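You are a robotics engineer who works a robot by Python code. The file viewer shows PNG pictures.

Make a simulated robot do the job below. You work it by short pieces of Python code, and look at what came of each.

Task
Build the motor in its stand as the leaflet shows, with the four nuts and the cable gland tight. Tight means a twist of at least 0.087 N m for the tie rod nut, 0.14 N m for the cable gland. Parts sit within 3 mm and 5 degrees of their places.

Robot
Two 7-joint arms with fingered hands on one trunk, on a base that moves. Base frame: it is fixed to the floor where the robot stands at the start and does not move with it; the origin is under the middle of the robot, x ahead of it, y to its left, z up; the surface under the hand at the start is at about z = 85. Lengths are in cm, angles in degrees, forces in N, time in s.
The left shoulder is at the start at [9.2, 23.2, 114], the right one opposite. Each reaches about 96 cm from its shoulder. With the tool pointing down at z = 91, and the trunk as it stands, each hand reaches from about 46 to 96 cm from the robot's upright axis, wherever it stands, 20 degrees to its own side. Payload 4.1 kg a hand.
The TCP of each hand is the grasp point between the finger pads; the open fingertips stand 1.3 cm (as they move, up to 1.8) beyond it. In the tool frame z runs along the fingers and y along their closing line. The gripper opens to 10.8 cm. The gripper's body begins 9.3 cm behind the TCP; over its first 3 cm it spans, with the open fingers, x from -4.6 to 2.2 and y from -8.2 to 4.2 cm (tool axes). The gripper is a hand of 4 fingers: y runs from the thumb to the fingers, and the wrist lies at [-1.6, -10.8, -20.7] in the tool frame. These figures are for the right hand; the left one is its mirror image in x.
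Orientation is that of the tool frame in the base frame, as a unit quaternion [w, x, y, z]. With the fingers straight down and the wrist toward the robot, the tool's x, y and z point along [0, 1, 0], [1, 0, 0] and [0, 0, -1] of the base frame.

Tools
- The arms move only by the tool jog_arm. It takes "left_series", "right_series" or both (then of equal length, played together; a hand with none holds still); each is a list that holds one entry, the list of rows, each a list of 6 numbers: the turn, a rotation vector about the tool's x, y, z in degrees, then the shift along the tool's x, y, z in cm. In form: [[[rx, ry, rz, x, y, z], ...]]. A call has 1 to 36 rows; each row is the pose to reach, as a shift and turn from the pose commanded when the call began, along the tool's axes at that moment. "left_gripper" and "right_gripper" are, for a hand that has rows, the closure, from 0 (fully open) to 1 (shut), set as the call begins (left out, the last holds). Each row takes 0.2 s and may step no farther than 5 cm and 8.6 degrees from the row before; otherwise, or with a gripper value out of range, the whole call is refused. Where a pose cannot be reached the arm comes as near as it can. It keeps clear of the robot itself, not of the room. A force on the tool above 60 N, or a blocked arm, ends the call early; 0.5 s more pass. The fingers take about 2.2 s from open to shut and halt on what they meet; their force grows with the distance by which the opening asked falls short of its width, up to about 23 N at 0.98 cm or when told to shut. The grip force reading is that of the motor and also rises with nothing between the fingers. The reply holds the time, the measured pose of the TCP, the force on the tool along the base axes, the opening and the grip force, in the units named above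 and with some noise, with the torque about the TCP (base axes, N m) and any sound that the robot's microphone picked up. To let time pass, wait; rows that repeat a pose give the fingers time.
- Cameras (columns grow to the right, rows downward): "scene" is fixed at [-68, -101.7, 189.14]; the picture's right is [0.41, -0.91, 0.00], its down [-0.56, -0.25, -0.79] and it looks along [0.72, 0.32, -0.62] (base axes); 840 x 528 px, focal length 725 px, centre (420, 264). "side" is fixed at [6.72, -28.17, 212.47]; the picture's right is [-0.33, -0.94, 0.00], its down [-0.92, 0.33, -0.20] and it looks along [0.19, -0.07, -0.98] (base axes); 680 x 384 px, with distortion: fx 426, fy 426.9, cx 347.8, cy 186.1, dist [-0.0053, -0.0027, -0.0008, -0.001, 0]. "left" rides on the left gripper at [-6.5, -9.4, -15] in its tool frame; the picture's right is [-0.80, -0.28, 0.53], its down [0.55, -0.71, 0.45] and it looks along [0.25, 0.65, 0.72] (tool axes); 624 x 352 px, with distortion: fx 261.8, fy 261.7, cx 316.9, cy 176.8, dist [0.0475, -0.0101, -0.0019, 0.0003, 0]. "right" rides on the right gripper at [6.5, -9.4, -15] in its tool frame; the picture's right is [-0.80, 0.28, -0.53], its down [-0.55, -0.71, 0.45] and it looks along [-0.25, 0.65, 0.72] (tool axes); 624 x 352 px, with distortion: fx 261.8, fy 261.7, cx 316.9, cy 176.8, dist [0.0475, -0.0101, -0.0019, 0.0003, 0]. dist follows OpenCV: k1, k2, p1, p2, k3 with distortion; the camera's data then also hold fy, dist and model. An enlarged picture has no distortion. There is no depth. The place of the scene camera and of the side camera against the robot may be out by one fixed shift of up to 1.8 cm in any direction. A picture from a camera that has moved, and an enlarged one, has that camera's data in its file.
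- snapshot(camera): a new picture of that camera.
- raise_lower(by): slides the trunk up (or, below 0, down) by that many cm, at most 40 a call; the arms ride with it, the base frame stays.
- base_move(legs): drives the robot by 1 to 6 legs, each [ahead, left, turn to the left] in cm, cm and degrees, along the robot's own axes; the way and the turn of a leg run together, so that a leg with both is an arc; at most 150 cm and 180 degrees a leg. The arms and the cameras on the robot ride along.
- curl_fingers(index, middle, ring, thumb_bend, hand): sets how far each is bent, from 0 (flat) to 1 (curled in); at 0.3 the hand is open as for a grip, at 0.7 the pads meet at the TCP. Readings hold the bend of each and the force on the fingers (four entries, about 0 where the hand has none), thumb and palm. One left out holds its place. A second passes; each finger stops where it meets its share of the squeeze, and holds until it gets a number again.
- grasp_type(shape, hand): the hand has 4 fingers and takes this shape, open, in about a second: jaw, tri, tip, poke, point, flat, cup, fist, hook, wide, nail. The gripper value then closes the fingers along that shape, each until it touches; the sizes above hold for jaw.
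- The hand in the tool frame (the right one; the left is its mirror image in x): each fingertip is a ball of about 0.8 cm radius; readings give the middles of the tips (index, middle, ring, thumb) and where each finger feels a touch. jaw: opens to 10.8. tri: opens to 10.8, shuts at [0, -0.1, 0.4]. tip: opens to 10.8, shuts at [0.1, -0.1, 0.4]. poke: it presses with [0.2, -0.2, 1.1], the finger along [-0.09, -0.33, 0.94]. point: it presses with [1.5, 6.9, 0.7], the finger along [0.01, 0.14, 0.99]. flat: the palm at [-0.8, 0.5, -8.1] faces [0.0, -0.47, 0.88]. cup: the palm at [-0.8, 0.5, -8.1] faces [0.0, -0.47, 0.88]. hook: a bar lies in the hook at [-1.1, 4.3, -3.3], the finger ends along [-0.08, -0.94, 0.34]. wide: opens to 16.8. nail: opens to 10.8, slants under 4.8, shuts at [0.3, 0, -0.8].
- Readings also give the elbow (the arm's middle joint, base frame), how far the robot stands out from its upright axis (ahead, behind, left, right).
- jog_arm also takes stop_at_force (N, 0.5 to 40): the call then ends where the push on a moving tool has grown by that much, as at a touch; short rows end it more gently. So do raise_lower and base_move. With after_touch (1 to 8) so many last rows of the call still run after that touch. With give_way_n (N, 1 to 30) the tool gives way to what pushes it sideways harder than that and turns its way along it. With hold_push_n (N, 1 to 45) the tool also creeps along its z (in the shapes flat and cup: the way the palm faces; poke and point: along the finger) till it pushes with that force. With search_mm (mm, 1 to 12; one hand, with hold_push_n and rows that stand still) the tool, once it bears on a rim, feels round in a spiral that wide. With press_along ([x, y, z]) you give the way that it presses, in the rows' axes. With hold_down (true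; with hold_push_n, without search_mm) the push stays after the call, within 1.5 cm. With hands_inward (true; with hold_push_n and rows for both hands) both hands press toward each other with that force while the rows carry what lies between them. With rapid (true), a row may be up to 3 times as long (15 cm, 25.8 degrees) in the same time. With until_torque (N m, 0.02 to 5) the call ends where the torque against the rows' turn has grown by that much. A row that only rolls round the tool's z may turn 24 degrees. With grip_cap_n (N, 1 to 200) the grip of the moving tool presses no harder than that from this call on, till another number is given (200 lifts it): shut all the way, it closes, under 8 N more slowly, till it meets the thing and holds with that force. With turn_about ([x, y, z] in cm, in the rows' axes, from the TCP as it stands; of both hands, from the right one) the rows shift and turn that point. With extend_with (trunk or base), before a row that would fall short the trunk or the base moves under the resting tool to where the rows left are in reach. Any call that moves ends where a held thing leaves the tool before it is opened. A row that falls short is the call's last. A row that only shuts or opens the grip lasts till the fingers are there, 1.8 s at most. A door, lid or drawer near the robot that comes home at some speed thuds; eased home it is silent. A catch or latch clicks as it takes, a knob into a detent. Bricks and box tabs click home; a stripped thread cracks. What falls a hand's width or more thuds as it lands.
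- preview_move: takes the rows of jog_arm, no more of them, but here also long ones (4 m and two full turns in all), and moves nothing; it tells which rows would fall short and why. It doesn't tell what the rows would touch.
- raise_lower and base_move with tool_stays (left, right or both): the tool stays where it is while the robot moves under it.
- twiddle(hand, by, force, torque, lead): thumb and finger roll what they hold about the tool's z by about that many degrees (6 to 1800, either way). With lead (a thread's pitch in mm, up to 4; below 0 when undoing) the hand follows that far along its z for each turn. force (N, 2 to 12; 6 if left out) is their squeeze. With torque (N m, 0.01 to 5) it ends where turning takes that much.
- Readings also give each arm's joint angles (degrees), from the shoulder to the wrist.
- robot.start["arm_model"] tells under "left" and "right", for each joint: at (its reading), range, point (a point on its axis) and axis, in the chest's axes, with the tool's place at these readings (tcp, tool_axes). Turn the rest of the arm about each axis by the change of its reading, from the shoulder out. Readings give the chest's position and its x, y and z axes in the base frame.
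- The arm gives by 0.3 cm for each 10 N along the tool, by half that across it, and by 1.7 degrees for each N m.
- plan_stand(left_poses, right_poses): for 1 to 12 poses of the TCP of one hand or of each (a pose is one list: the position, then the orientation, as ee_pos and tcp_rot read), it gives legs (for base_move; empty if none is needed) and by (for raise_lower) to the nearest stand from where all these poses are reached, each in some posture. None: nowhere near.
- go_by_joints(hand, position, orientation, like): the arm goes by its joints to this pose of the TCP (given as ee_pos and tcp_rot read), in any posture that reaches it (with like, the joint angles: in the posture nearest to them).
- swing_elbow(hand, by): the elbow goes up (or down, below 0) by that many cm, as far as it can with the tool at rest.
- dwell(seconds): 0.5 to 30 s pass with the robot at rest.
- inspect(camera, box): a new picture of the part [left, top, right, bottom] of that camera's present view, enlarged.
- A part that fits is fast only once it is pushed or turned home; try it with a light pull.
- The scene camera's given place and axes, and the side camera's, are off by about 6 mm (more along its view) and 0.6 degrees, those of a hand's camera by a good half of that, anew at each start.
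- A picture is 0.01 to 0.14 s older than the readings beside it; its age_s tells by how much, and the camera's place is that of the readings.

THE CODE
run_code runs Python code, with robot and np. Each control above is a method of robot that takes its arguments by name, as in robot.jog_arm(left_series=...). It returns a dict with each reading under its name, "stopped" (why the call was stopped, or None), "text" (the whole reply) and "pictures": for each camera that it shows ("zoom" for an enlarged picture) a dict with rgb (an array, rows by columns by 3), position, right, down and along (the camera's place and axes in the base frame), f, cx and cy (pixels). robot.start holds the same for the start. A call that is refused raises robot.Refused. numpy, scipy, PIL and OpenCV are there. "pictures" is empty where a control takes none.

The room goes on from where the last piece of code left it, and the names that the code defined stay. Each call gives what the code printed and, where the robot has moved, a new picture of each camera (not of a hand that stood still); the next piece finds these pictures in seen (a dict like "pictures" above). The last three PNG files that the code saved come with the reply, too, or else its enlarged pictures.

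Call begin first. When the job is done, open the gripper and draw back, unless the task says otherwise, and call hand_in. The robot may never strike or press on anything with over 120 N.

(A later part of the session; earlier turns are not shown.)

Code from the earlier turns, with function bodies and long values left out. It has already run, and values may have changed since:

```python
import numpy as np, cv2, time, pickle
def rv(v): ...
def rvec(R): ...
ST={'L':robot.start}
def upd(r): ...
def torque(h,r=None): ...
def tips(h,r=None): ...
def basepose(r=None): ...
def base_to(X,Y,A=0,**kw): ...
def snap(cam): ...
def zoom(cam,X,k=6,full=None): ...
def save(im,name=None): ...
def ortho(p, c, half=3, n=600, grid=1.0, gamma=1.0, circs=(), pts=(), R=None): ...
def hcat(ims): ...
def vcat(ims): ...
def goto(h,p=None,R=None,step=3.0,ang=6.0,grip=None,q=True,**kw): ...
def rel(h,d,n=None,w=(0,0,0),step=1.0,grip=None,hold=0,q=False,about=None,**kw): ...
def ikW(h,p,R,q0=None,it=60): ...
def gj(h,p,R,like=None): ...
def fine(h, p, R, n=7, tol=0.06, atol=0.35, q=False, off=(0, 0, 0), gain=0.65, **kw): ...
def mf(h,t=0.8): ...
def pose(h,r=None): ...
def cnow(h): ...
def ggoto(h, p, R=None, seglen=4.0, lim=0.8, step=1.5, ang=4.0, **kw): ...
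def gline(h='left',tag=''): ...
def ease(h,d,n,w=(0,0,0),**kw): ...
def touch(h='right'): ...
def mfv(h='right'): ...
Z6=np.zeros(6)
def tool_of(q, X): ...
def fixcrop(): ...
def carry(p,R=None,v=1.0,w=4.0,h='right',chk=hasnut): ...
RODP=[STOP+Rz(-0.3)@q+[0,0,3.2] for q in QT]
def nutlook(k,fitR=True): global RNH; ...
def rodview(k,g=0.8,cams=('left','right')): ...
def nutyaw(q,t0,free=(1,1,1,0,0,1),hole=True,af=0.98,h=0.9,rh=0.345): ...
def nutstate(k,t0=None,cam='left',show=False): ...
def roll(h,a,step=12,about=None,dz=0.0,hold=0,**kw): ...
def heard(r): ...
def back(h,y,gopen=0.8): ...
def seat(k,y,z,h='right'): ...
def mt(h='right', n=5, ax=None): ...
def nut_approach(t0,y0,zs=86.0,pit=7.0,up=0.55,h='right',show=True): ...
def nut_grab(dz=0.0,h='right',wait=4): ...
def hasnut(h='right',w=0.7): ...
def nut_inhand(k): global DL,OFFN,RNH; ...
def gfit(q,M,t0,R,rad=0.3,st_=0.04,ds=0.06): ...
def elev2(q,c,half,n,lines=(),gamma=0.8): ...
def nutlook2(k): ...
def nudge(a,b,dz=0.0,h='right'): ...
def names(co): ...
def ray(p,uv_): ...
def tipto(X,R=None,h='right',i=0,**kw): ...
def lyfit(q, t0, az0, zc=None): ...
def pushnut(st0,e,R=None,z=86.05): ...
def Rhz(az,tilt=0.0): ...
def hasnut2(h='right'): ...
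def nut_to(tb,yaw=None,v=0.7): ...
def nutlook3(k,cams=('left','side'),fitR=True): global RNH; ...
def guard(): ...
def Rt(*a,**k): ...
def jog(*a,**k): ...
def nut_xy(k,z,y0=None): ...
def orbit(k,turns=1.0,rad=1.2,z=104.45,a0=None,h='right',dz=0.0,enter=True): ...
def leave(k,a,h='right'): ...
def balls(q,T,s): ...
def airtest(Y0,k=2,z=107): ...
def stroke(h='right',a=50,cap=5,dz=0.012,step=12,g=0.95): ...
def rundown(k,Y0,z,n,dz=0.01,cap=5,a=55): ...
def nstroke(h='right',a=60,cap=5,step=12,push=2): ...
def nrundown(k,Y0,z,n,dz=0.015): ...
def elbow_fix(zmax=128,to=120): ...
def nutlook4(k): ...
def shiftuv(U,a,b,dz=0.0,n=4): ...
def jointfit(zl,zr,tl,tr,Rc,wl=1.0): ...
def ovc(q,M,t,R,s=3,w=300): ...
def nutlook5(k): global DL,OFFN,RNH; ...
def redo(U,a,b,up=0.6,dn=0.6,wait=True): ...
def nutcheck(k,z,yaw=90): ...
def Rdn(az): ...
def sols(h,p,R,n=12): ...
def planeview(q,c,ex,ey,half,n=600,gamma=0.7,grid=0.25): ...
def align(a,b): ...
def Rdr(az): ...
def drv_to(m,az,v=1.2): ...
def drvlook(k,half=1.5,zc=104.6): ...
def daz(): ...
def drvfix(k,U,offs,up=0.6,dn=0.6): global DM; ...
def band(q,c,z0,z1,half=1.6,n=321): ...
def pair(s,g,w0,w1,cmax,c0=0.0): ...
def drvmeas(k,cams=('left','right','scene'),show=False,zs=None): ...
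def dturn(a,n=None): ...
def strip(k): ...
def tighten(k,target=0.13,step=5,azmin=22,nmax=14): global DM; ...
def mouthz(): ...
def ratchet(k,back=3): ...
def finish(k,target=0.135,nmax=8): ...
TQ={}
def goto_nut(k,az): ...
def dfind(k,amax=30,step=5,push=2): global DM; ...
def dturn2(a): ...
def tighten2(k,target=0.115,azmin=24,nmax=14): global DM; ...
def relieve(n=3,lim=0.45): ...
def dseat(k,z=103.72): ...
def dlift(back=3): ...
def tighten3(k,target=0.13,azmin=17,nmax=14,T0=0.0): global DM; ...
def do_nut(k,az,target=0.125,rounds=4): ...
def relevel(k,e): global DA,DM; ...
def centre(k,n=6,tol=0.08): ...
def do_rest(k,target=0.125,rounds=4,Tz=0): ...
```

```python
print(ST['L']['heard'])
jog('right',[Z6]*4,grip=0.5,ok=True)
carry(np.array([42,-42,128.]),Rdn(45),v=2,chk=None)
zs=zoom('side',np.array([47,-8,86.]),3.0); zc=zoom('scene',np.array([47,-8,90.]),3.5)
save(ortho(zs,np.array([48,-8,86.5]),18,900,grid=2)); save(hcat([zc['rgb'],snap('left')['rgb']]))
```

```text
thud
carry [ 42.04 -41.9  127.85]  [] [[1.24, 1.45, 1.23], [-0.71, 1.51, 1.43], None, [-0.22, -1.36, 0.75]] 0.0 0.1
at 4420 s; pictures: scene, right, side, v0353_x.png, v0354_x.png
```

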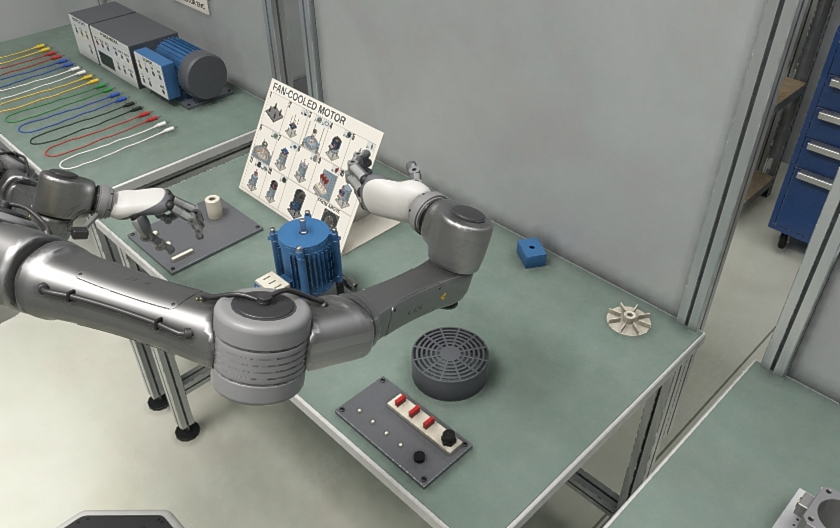

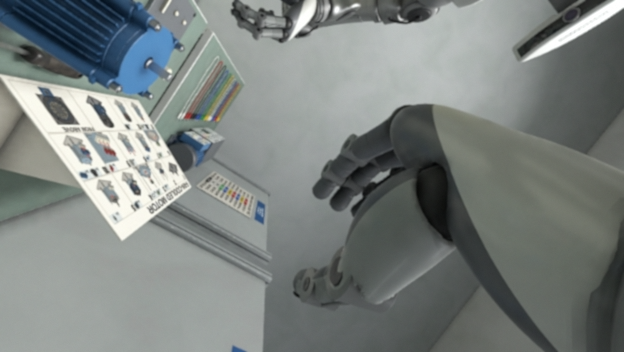

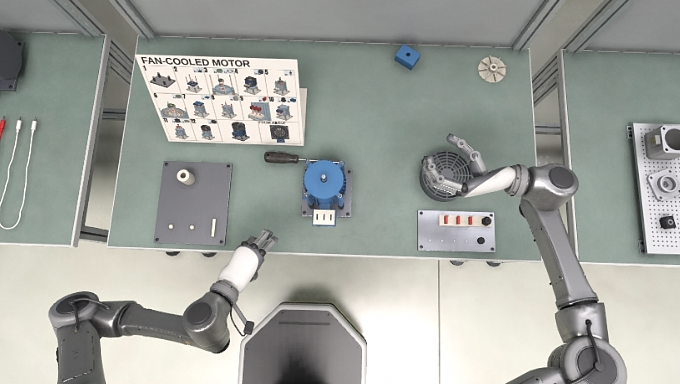

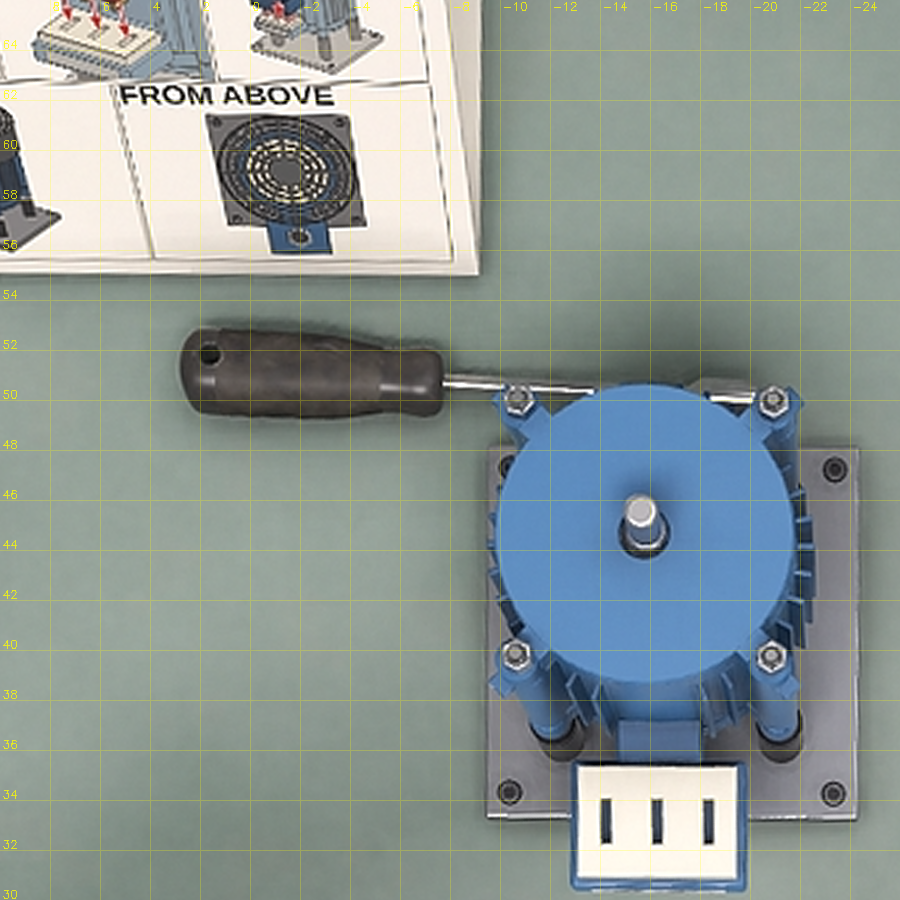

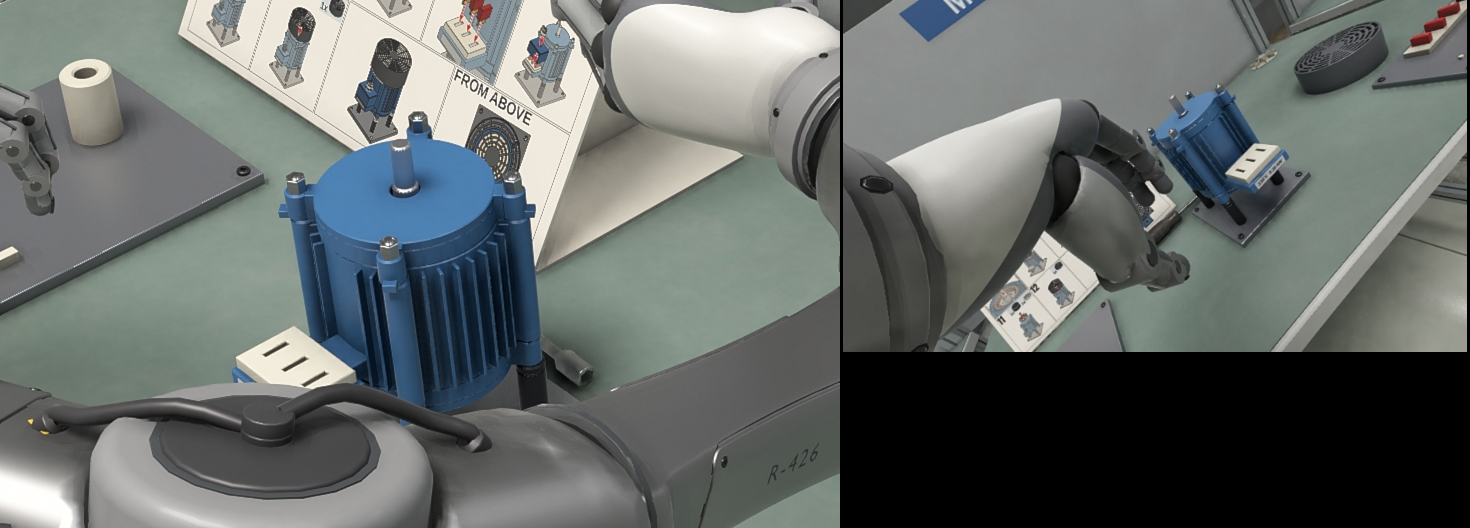

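```python
ggoto('left',np.array([24,10,112.]),Rt(-35,20)); ggoto('left',np.array([24,26,120.]),Rt(-40,10))
p_=np.array([32,-36,120.]); 
for r in sols('right',p_,Rt(10)): print(np.round(r[0]),round(r[2]),np.round(r[3][3]))
sh=np.array([-16,20,0])-np.r_[basepose()[:2],0]
print('pick')
for r in sols('right',np.array([51.2,-2,86.8])-sh,Rt(-2.7,6),20): print(np.round(r[0]),round(r[2]),np.round(r[3][3]+sh),np.round(r[3][5]+sh),np.round(r[3][6]+sh))
for az in (-20,10,40,70):
    print('hz',az)
    for r in sols('right',np.r_[RODP[0][:2],122.],Rhz(az),14)[:3]: print(np.round(r[0]),round(r[2]),np.round(r[3][3]))
```

```text
L p [ 23.97  10.13 111.93] ypr [-34.9  19.8  -0.2] F [-0.  -0.4 -0.3] T [0.   0.04 0.  ] w 4.67 g 0.1 stop: None
left {'leafA': 50.3, 'leafH': 37.2, 'wall': 62.5, 'table': 99.0, 'motor': 37.1, 'rotor': 39.0, 'cover': 74.3} elb [  5.1  49.1 145.8]
L p [ 23.85  20.15 116.78] ypr [-38.   13.8  -0.1] F [ 0.6  0.8 -0.2] T [-0.01 -0.01  0.02] w 4.67 g 0.1 stop: None
    left hand out of reach, approached as far as the arm can: row 1 (row 1: joint 3, 4 at its end (1 is at the shoulder); short by 0.8 cm and 1.0 degrees)
L p [ 24.13  20.68 116.95] ypr [-38.5  13.9  -0.1] F [ 1.4  0.3 -1.3] T [-0.03  0.02 -0.02] w 4.67 g 0.0 stop: None
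    left hand out of reach, approached as far as the arm can: row 1 (row 1: joint 3, 4 at its end (1 is at the shoulder); short by 0.8 cm and 1.0 degrees)
L p [ 24.13  20.68 116.95] ypr [-38.5  13.9  -0.1] F [ 1.4  0.3 -1.3] T [-0.03  0.02 -0.02] w 4.67 g 0.0 stop: None
left {'leafA': 52.0, 'leafH': 39.6, 'wall': 62.2, 'table': 99.0, 'motor': 47.0, 'rotor': 42.8, 'cover': 85.1} elb [ -9.7  52.9 148.6]
[-43. 134.  31. 132.  57. -32.  80.] 12 [ -2. -58. 157.]
[ 43.  82. -36. 138.  62. -74.  59.] 6 [  0. -66. 135.]
[122. -15. 134. 138. 124.  83.  67.] 6 [ 16.  -6. 148.]
[ 78.  93. -81. 139.  59. -56.  68.] 5 [ -1. -65. 145.]
pick
[ 32.  42. -59.  94.   8. -58.  73.] 50 [ 13. -25. 111.] [ 38.  -3. 106.] [ 42.  -3. 102.]
[ 49.  50. -86.  95.  10. -52.  96.] 49 [ 19. -27. 120.] [ 38.  -3. 106.] [ 42.  -3. 102.]
[ 21.  26. -34.  93.   3. -63.  47.] 49 [  8. -18. 103.] [ 38.  -3. 106.] [ 42.  -3. 102.]
[  59.   50.  -81.   87. -153.   49.  -99.] 11 [ 22. -26. 125.] [ 38.  -3. 106.] [ 42.  -3. 102.]
hz -20
[ 118.    1. -137.   96.   85. -105. -106.] 10 [ 19. -12. 148.]
[ 37. -13. -27.  96.  92. 101. -42.] 10 [  7. -17. 106.]
[  39.  -14.  -28.   71.  -84. -101.  162.] 9 [  8. -16. 107.]
hz 10
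[ 29.   3. -29. 119. 122.  84. -48.] 25 [  5. -29. 102.]
[ 28.  -2. -36.  98. -67. -78. 151.] 21 [  4. -25. 102.]
[ 119.   10. -130.  100. -131.   99.   62.] 16 [ 20. -18. 151.]
hz 40
[ 21.   8. -30. 112. -38. -52. 136.] 31 [  1. -33. 100.]
[  80.   48. -109.  117.  -21.  -89. -145.] 26 [ 20. -48. 135.]
[ 35.  33. -33. 124. 161.  68. -35.] 3 [  9. -47. 110.]
hz 70
[  69.   61.  -94.  105.  -54.  -40. -130.] 39 [ 14. -56. 133.]
[  25.   27.  -11.  104. -132.   30. -101.] 32 [  4. -45. 105.]
[ 23.  26. -27. 115.  11. -32. 115.] 29 [  3. -44. 104.]
at 4431 s; pictures: scene, left, side
```

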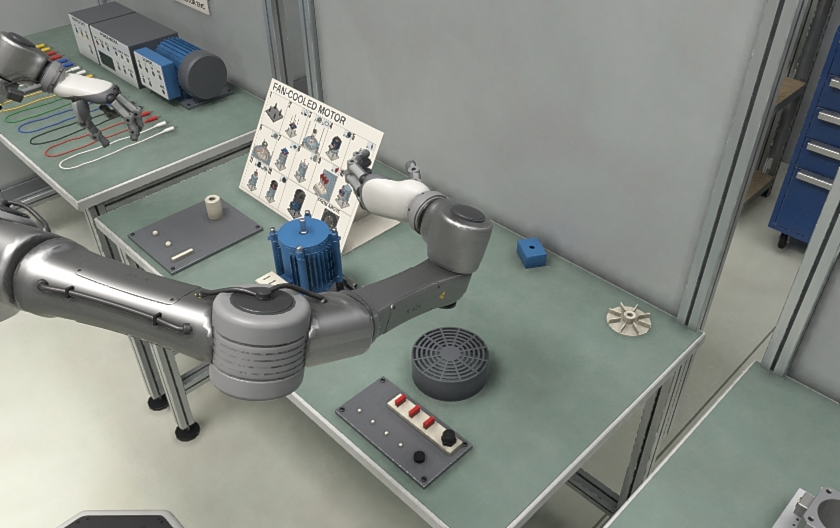

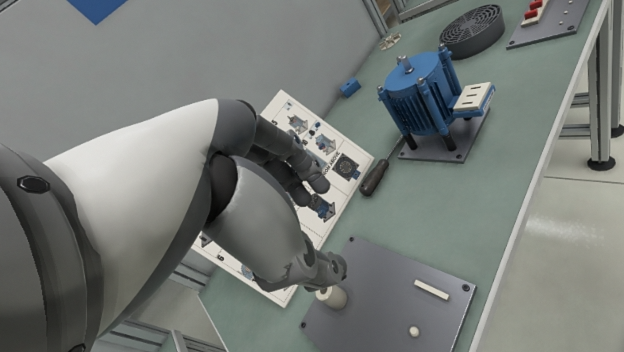

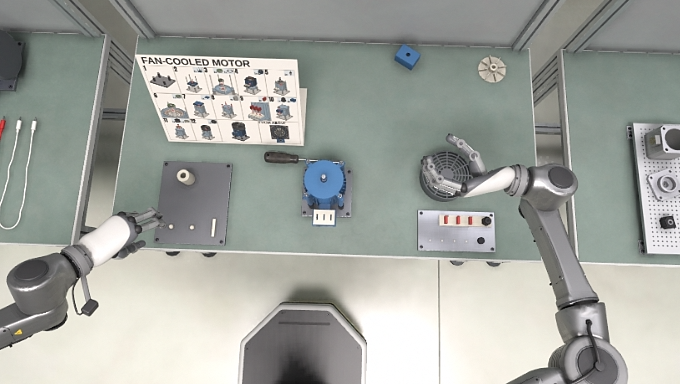

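```python
p_=np.array([37,-44,118.]); res=ikW('right',p_,Rt(-2.7,6),np.array([50,80,-70,130,30,-50,80.])); print(np.round(res[0]),res[1],res[2])
gj('right',p_,Rt(-2.7,6),like=res[0])
base_to(-14,34,0); print(pose('right')[0],pose('left')[0],ST['L']['chest position'])
ggoto('right',np.array([48,-1,104.]),Rt(-2.7,6)); print(ST['L']['right_joint angles'])
zr=zoom('right',np.array([51,-5,86.7]),2); zs=zoom('side',np.array([51,-5,86.7]),5)
save(hcat([ortho(zr,np.array([51,-4,86.75]),9,720,grid=1),ortho(zs,np.array([51,-4,86.75]),9,720,grid=1)]))
```

```text
[ 53.  92. -60. 130.  48. -57.  72.] 1.9540048446525137e-14 13.686827935709942
R p [ 37.02 -44.04 118.02] ypr [-2.9  6.1 -0. ] F [-0.3  0.2 -0.7] T [ 0.01  0.01 -0.02] w 5.21 g 0.1 stop: None
   tips [[0.92, 3.42, 0.37], [-0.86, 3.36, 0.43], [-2.85, 3.59, -0.03], [-0.29, -3.57, 0.32]] ff [0.0, 0.0, 0.0, 0.1, 0.0, 0.0] bend [0.5, 0.5, 0.5, 0.51] q [52.5, 91.7, -58.7, 131.1, 48.1, -58.6, 72.2] elb [ -2.6 -66.6 140. ]

base [-14.09  33.91   0.2 ] None 
[ 45.649  -3.536 117.95 ] [ 32.82  61.25 116.84] [-0.58, 36.75, 134.53]
R p [ 48.02  -1.03 104.11] ypr [-3.1  6.2 -0.1] F [-0.1 -1.  -0.1] T [0.   0.05 0.  ] w 5.21 g 0.1 stop: None
right {'leafA': 26.9, 'leafH': 11.9, 'wall': 37.1, 'table': 25.6, 'motor': 10.8, 'rotor': 33.7, 'cover': 46.5} elb [  9.9 -24.5 129.8]
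[41.9, 77.3, -64.0, 122.0, 26.9, -56.4, 78.9]
at 4441 s; pictures: scene, right, left, side, v0355_x.png
```

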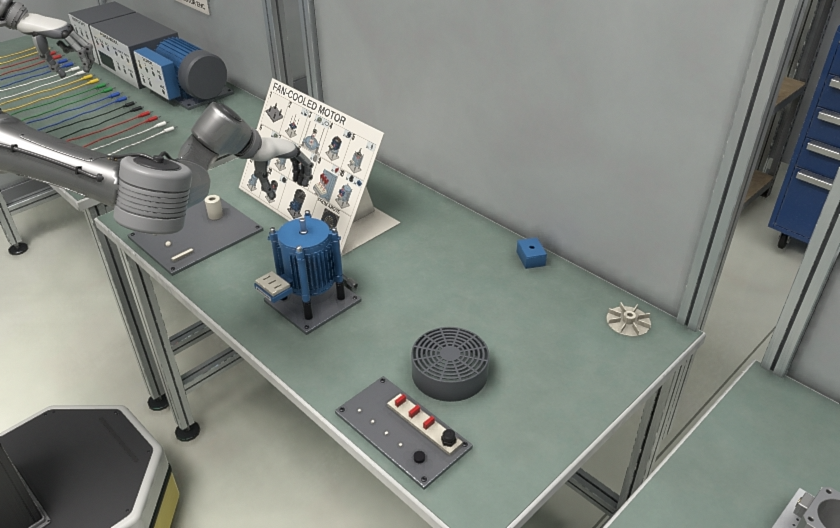

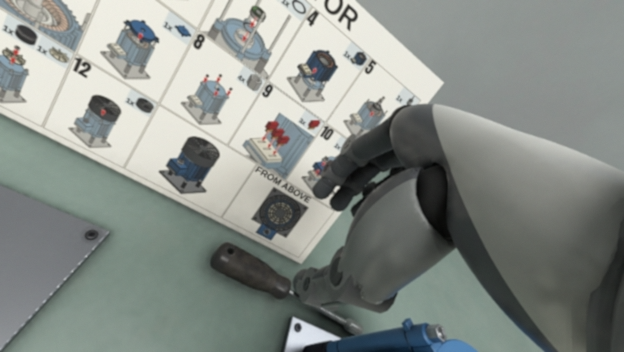

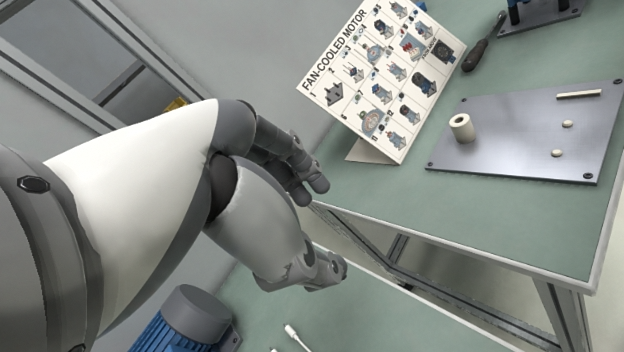

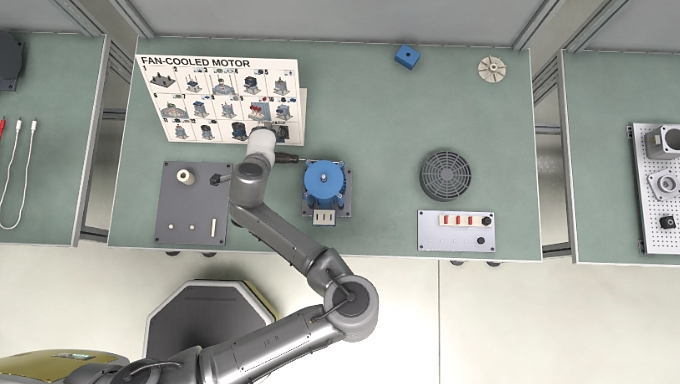

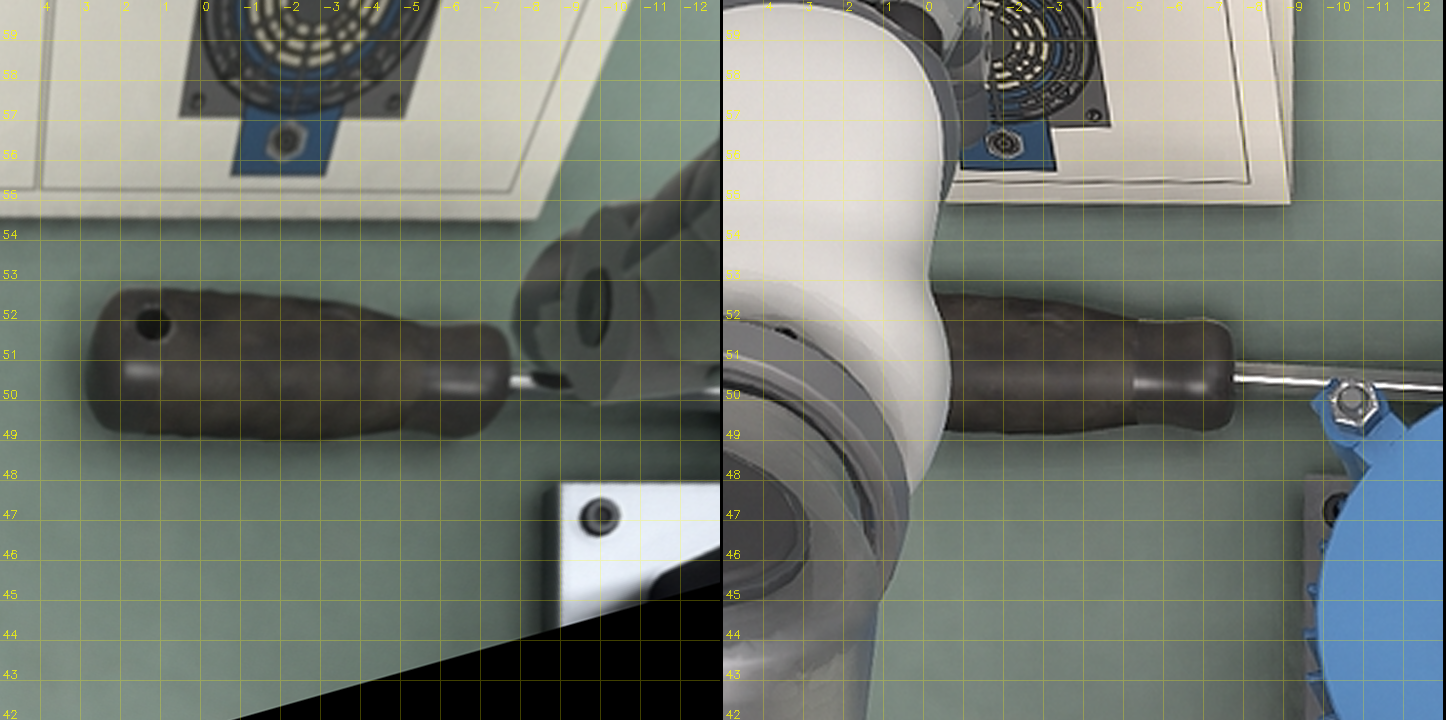

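```python
jog('right',[Z6]*3,grip=0.58,ok=True)
RD2=Rt(-3.2,5,2.7); PD2=np.array([50.85,-1.7,86.5])
goto('right',PD2+[-0.5,0,9],RD2,step=1.5)
r=rel('right',PD2+[0,0,3.2]-pose('right')[0],step=0.6,ok=True,stop_at_force=2.5); fine('right',PD2+[0,0,3.2],RD2,q=True); cnow('right')
zl=zoom('left',PD2+[2,0,3],5); im,u=elev2(zl,PD2+[2,0,3],7,700); print(u)
save(im)
```

```text
R p [50.82 -1.58 89.66] ypr [-3.2  4.9  2.6] F [-0.5 -0.1 -0.2] T [ 0.04  0.05 -0.01] w 4.38 g 0.1 stop: None
right {'leafA': 17.0, 'leafH': 2.4, 'wall': 34.2, 'table': 11.4, 'motor': 2.1, 'rotor': 25.2, 'cover': 39.9} elb [ 11.2 -21.3 120.5]
[-0.887 -0.462  0.   ]
at 4450 s; pictures: scene, right, side, v0356_x.png
```

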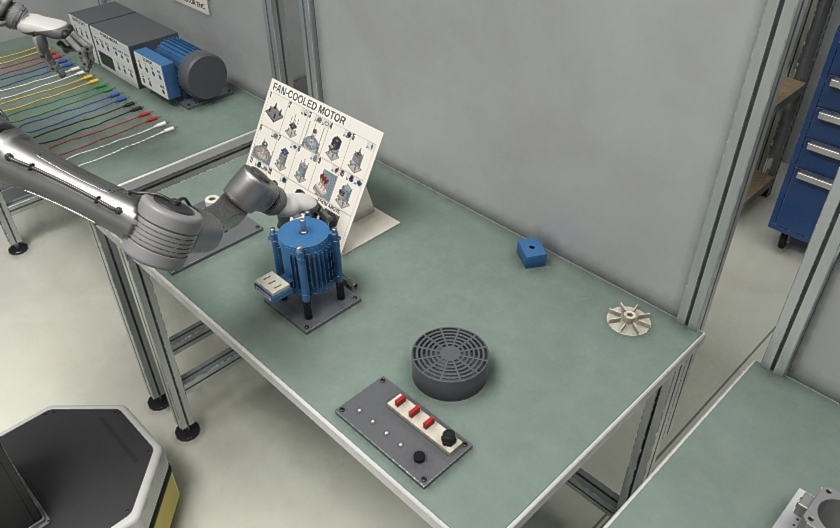

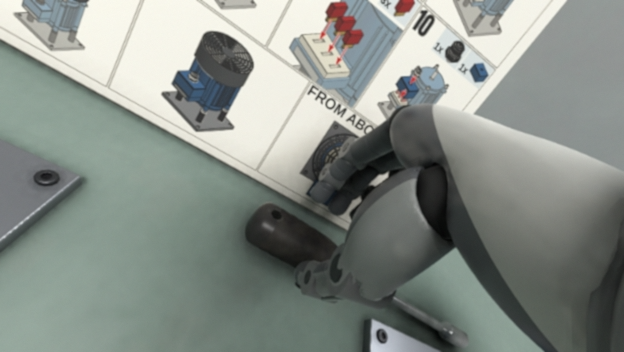

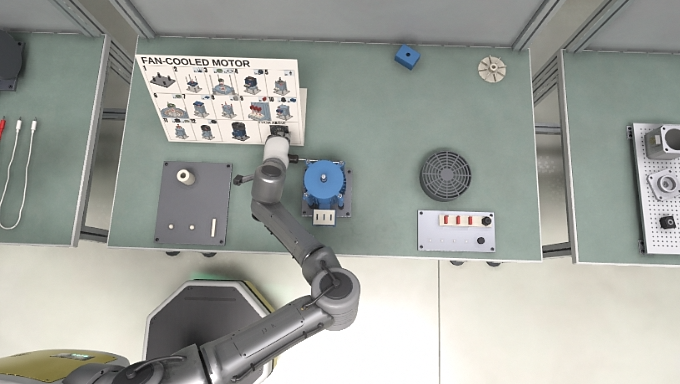

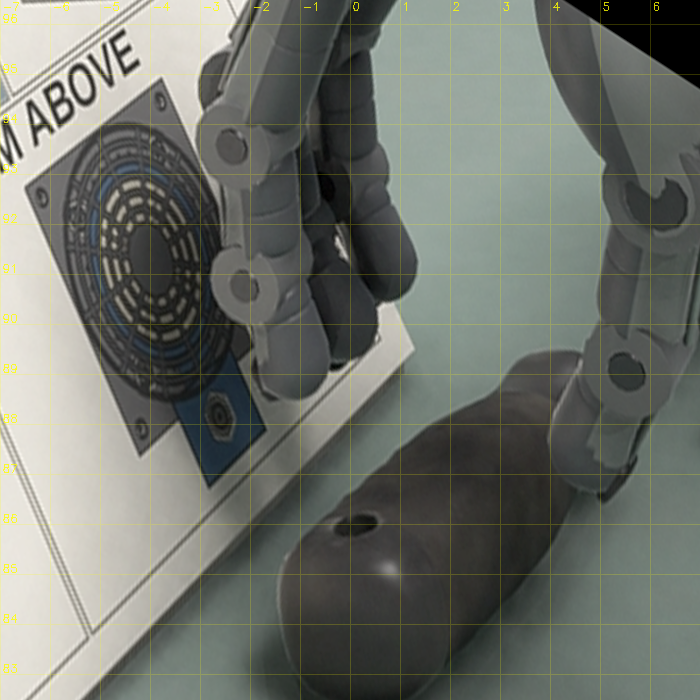

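```python
r=robot.swing_elbow(hand='right',by=10); upd(r); cnow('right'); fine('right',PD2+[0,0,3.2],RD2,q=True)
r=rel('right',[0,0,-3.3],step=0.3,ok=True,stop_at_force=2.5); print(r['stopped'],touch('right')); cnow('right')
print(pose('right')[0],tips('right'))
save(zoom('right',PD2,3)['rgb'])
```

```text
right {'leafA': 17.1, 'leafH': 2.4, 'wall': 34.2, 'table': 11.5, 'motor': 1.6, 'rotor': 25.5, 'cover': 39.1} elb [ 17.3 -20.3 130.8]
R p [50.79 -1.7  86.53] ypr [-3.2  4.9  2.5] F [0.3 1.1 0.2] T [0.02 0.01 0.02] w 4.44 g 0.2 stop: stopped in row 11 (right hand): the force on the tool changed by as much as was asked; the commanded pose now lies on the row's line, as far along as the tool got
    right_touch: [-, -, -, [0.08, -3.44, 1.27]] | stopped in row 11 (right hand): the force on the tool changed by as much as was asked; the commanded pose now lies on the row's line, as far along as the tool got
stopped in row 11 (right hand): the force on the tool changed by as much as was asked; the commanded pose now lies on the row's line, as far along as the tool got [None, None, None, [0.08, -3.44, 1.27]]
right {'leafA': 15.6, 'leafH': 1.0, 'wall': 34.3, 'table': 8.6, 'motor': 1.4, 'rotor': 24.3, 'cover': 38.0} elb [ 17.3 -19.9 127.8]
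[50.793 -1.7   86.53 ] [[53.953 -0.929 86.404]
 [53.769 -2.832 86.365]
 [53.756 -4.598 86.648]
 [47.693 -1.782 85.934]]
at 4454 s; pictures: scene, right, side, v0357_x.png
```

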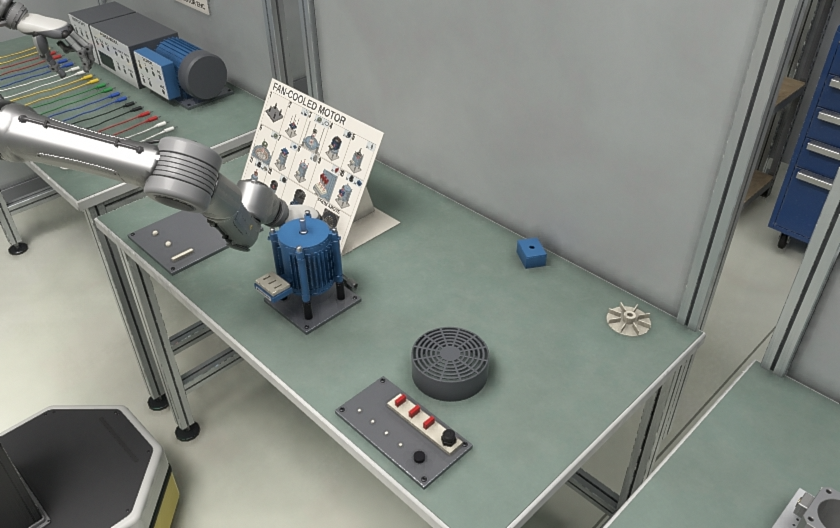

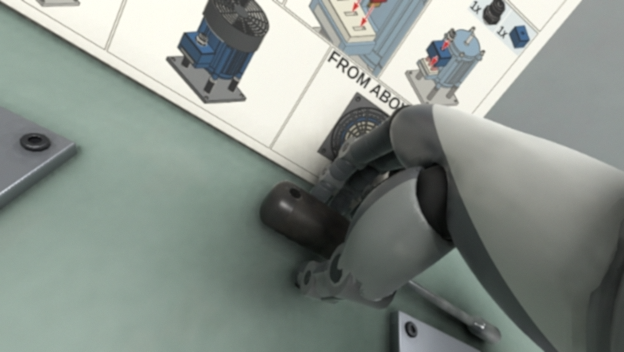

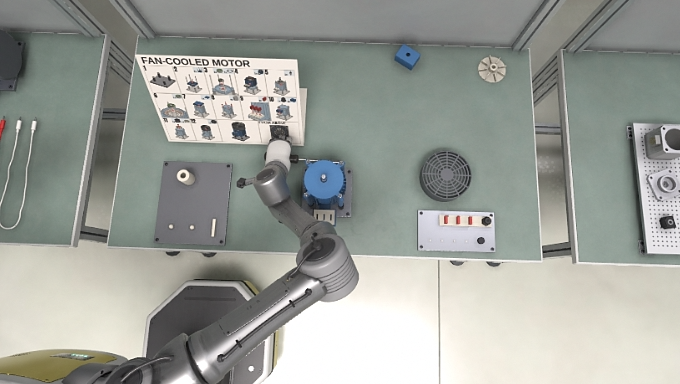

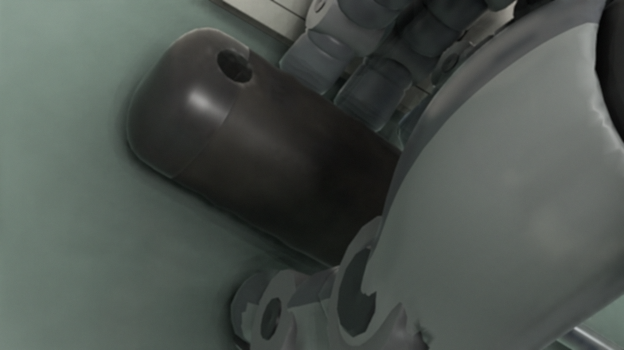

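```python
rel('right',[0,0,0.12],n=2,ok=True,q=True)
r=jog('right',[Z6]*8,grip=1.0,grip_cap_n=9,ok=True); gline('right'); print(touch('right'),r['right_gripper_width'])
r=jog('right',[Z6]*5,grip=1.0,grip_cap_n=18,ok=True); gline('right'); print(touch('right'),r['right_gripper_width'])
q0_=snap('right')
rel('right',[0.6,0,2.0],step=0.4,hold=2,ok=True,stop_at_force=4); mf('right',0.5); gline('right'); print(touch('right'),mfv('right'),torque('right'))
q1_=snap('right'); save(hcat([q0_['rgb'],q1_['rgb']]))
```

```text
Ftool [-0.3  0.3 -0.1] [4.7, 2.1, 1.3, 0.0, 8.6, 0.0] [[0.82, 2.06, 0.4], [-0.84, 2.1, 0.35], [-0.09, -2.29, 0.29]] g 8.8 
[[0.82, 1.52, 0.32], [-0.86, 1.52, 0.38], [-2.73, 1.37, -0.13], [-0.14, -1.81, 0.38]] 2.74
 Ftool [-0.7 -0.4 -0.6] [9.9, 4.7, 2.3, 0.0, 17.5, 0.1] [[0.84, 2.0, 0.35], [-0.84, 2.1, 0.35], [-0.12, -2.17, 0.33]] g 17.9 
[[0.9, 1.5, 0.33], [-0.92, 1.5, 0.29], [-2.69, 1.39, -0.14], [-0.04, -1.71, 0.37]] 2.47
R p [51.42 -1.71 88.78] ypr [-3.1  5.   2.6] F [ 0.5  0.2 -0.8] T [ 0.08 -0.03  0.01] w 2.44 g 17.9 stop: None
    right_touch: [[0.9, 1.53, 0.37], [-0.93, 1.54, 0.34], [-2.71, 1.38, 0.12], [-0.08, -1.71, 0.41]]
 Ftool [ 0.1 -0.3  1.1] [9.5, 4.2, 3.3, 0.0, 16.9, 0.0] [[0.84, 2.0, 0.35], [-0.84, 2.1, 0.35], [-0.1, -2.25, 0.34]] g 18.3 
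[[0.89, 1.55, 0.46], [-0.95, 1.51, 0.24], [-2.61, 1.4, 0.0], [-0.14, -1.68, 0.4]] [-0.176  0.179 -1.1  ] [ 0.063  0.003 -0.04 ]
at 4462 s; pictures: scene, right, side, v0358_x.png
```

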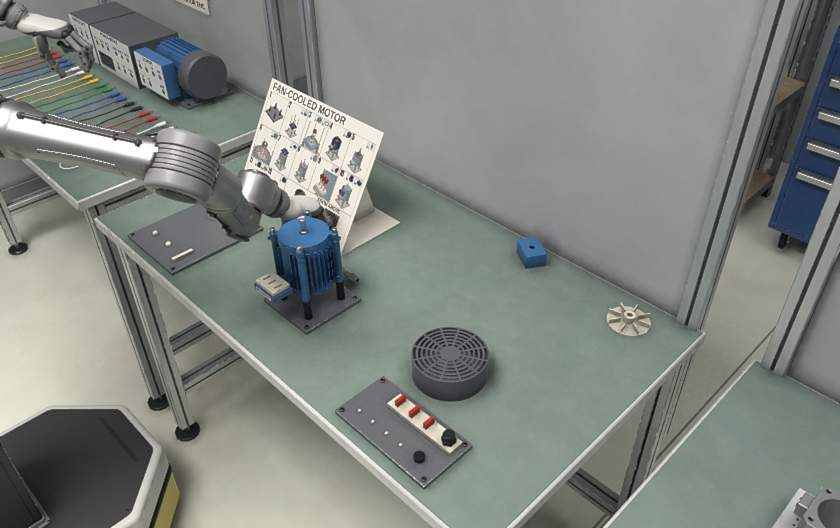

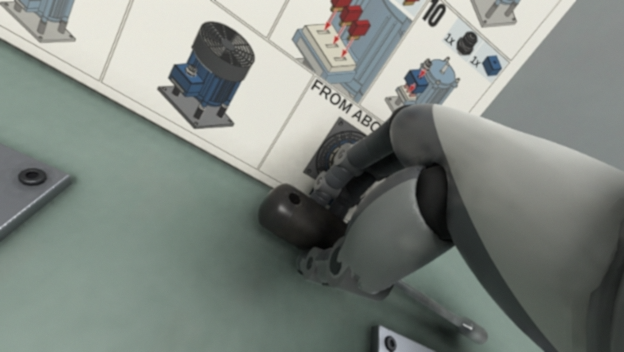

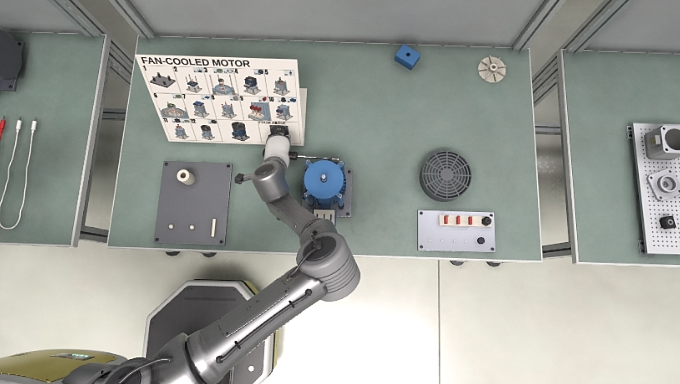

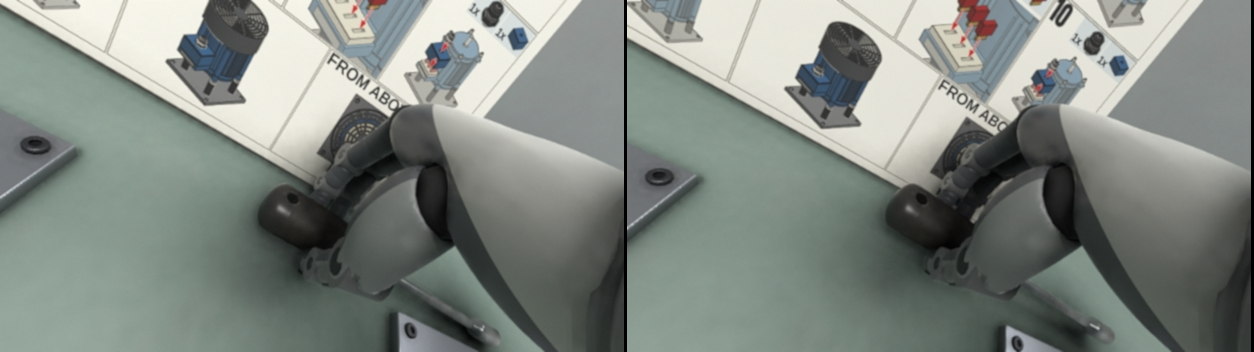

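```python
def hasdrv(h='right'):
    f=ST['L'][h+'_finger forces']; t=touch(h)
    return f[4]>8 and f[0]>2 and t[0] is not None and t[3] is not None and abs((t[0][2]+t[3][2])/2-0.35)<0.45
P,Rh=pose('right'); q=np.array(ST['L']['right_joint angles'],float)
Rend=Rhz(75); w=rvec(Rend@Rh.T); path=[]; good=True
for s,p in ((0.0,P+[0,0,11]),(0.0,P+[0,0,22]),(0.25,[51,-2,117]),(0.5,[50,-2,123]),(0.75,[49,-2,127]),(1.0,[48,-2,129])):
    R=rv(w*s)@Rh; r=ikW('right',np.array(p,float),R,q); q=r[0]; path.append((np.array(p,float),R)); good&=r[1]<0.1; print(s,np.round(q),round(r[1],2),round(r[2]),'socket',np.round(np.array(p)+R@[-18.5,0,1.3],1),np.round(r[3][3]))
if good:
    for p,R in path: carry(p,R,v=1.7,w=4.5,chk=hasdrv)
    print(ST['L']['right_joint angles']); gline('right')
```

```text
0.0 [ 56.  76. -87. 110.  24. -41.  90.] 0.0 34 socket [ 50.6 -20.1  97.6] [ 14. -23. 133.]
0.0 [ 62.  83. -78. 119.  41. -49.  78.] 0.0 25 socket [ 50.6 -20.1 108.6] [ 12. -24. 138.]
0.25 [ 55.  91. -67. 118.  59. -31.  76.] 0.0 26 socket [ 50.  -18.3 108.2] [  7. -25. 140.]
0.5 [ 48.  96. -56. 118.  86. -17.  66.] 0.0 26 socket [ 49.1 -13.8 108.7] [  3. -26. 142.]
0.75 [ 14.  85. -10. 115. 108. -21.  53.] 0.0 29 socket [ 48.6  -7.7 109.3] [  0. -27. 132.]
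1.0 [  6.  65.   8. 115. 107. -27.  58.] 0.0 29 socket [ 48.3  -0.7 110.5] [ -1. -24. 119.]
carry [51.41 -1.7  99.7 ]  [] [[0.85, 1.48, 0.4], [-0.85, 1.48, 0.36], [-2.62, 1.38, 0.06], [-0.14, -1.78, 0.45]] 9.6 17.3
carry [ 51.39  -1.66 110.76]  [] [[0.85, 1.49, 0.45], [-0.96, 1.46, 0.27], [-2.63, 1.42, 0.03], [-0.08, -1.69, 0.41]] 9.9 17.3
carry [ 51.08  -2.22 117.03]  [] [[0.9, 1.52, 0.43], [-0.84, 1.46, 0.31], [-2.59, 1.32, 0.09], [-0.15, -1.71, 0.35]] 9.8 17.2
carry [ 49.89  -2.05 123.01]  [] [[0.94, 1.49, 0.41], [-0.87, 1.5, 0.33], [-2.64, 1.35, 0.11], [-0.12, -1.66, 0.42]] 9.8 17.2
carry [ 49.22  -2.03 126.88]  [] [[0.89, 1.45, 0.4], [-0.86, 1.5, 0.28], [-2.66, 1.43, 0.14], [-0.07, -1.73, 0.38]] 9.7 16.9
carry [ 47.85  -1.93 129.1 ]  [] [[0.91, 1.49, 0.45], [-0.9, 1.51, 0.35], [-2.58, 1.5, -0.02], [-0.07, -1.73, 0.35]] 9.6 16.8
[90.2, 98.5, -120.4, 118.5, 81.5, 37.3, 96.9]
 Ftool [-1.1 -0.2  0.1] [9.6, 4.6, 2.8, 0.0, 16.8, 0.0] [[0.86, 2.04, 0.51], [-0.84, 2.1, 0.35], [-0.12, -2.21, 0.31]] g 18.1
at 4476 s; pictures: scene, right, side
```

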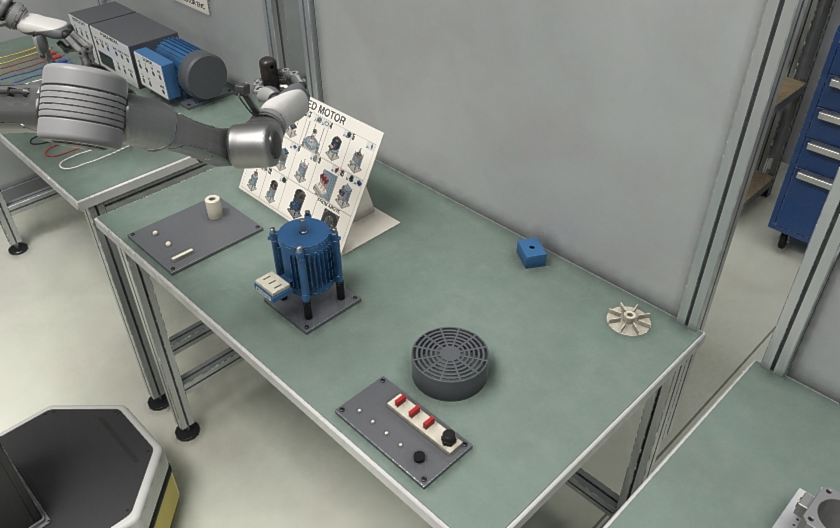

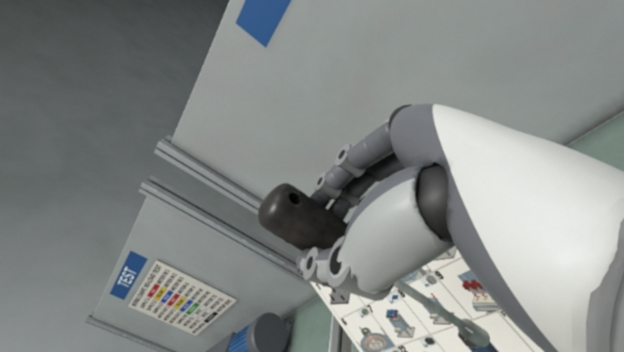

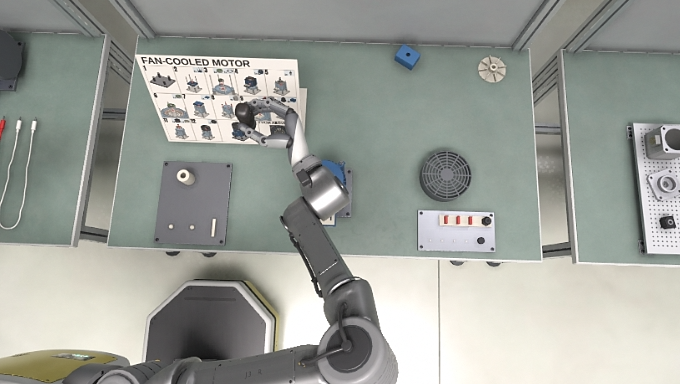

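```python
base_to(-23,-7,0); print(pose('right')[0],pose('left')[0],touch('right')); assert hasdrv()
ggoto('left',np.array([26,8,110.]),Rt(-35,20)); ggoto('left',np.array([22,-3,104.]),Rt(-25,25)); print(ST['L']['left_joint angles'])
carry(np.array([47,-26,128.]),Rhz(75),v=1.7,chk=hasdrv); mf('right',0.5); print(ST['L']['right_joint angles'],ST['L']['right_elbow'])
P,Rh=pose('right'); sk=P+Rh@[-18.6,0,1.3]
zl=zoom('left',sk+[0,0,6],3.5); zr=zoom('right',sk+[0,0,3.5],3)
ims=[];UU_=[]
for q in (zl,zr):
    im,u=elev2(q,sk+[0,0,6.2],7,980); ims.append(im[:,330:650]); UU_.append(u)
print(sk,UU_)
ims2=[elev2(q,sk+[0,0,1.2],2,490)[0] for q in (zl,zr)]
ims3=[elev2(q,sk+[0,0,9.2],2,490)[0] for q in (zl,zr)]
save(hcat(ims+[vcat([ims3[0],ims2[0]]),vcat([ims3[1],ims2[1]])]))
```

```text
base [-23.16  -7.17   0.1 ] None right_touch: [[0.9, 1.48, 0.39], [-0.92, 1.53, 0.38], [-2.58, 1.35, 0.08], [-0.02, -1.63, 0.39]]
[ 38.645 -43.19  129.11 ] [ 23.788  19.929 116.96 ] [[0.9, 1.48, 0.39], [-0.92, 1.53, 0.38], [-2.58, 1.35, 0.08], [-0.02, -1.63, 0.39]]
L p [ 25.74   8.14 109.96] ypr [-35.3  19.9  -0.1] F [ 0.3 -0.4 -0.1] T [-0.02  0.02  0.  ] w 4.67 g 0.0 stop: None
left {'leafA': 47.9, 'leafH': 34.9, 'wall': 61.0, 'table': 99.0, 'motor': 33.9, 'rotor': 36.7, 'cover': 71.1} elb [  5.7  48.6 141.4]
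L p [ 22.12  -2.97 103.83] ypr [-24.7  25.1  -0.1] F [-0.8  0.3  0.5] T [ 0.   -0.04  0.02] w 4.67 g 0.0 stop: None
left {'leafA': 47.0, 'leafH': 35.0, 'wall': 64.8, 'table': 31.4, 'motor': 27.2, 'rotor': 35.3, 'cover': 60.7} elb [ 17.6  36.2 127.8]
[69.8, 47.2, -118.3, 141.1, -22.3, -84.6, 113.3]
carry [ 46.89 -25.76 128.05]  [] [[0.94, 1.52, 0.37], [-0.83, 1.45, 0.23], [-2.61, 1.38, -0.06], [-0.03, -1.73, 0.44]] 9.4 16.8
[96.3, 75.1, -114.3, 117.7, 124.3, 37.0, 65.1] [-13.09, -58.99, 147.25]
[ 47.17  -24.418 109.455] [array([-0.469, -0.883,  0.   ]), array([ 0.714, -0.7  , -0.   ])]
at 4493 s; pictures: scene, right, left, side, v0359_x.png
```

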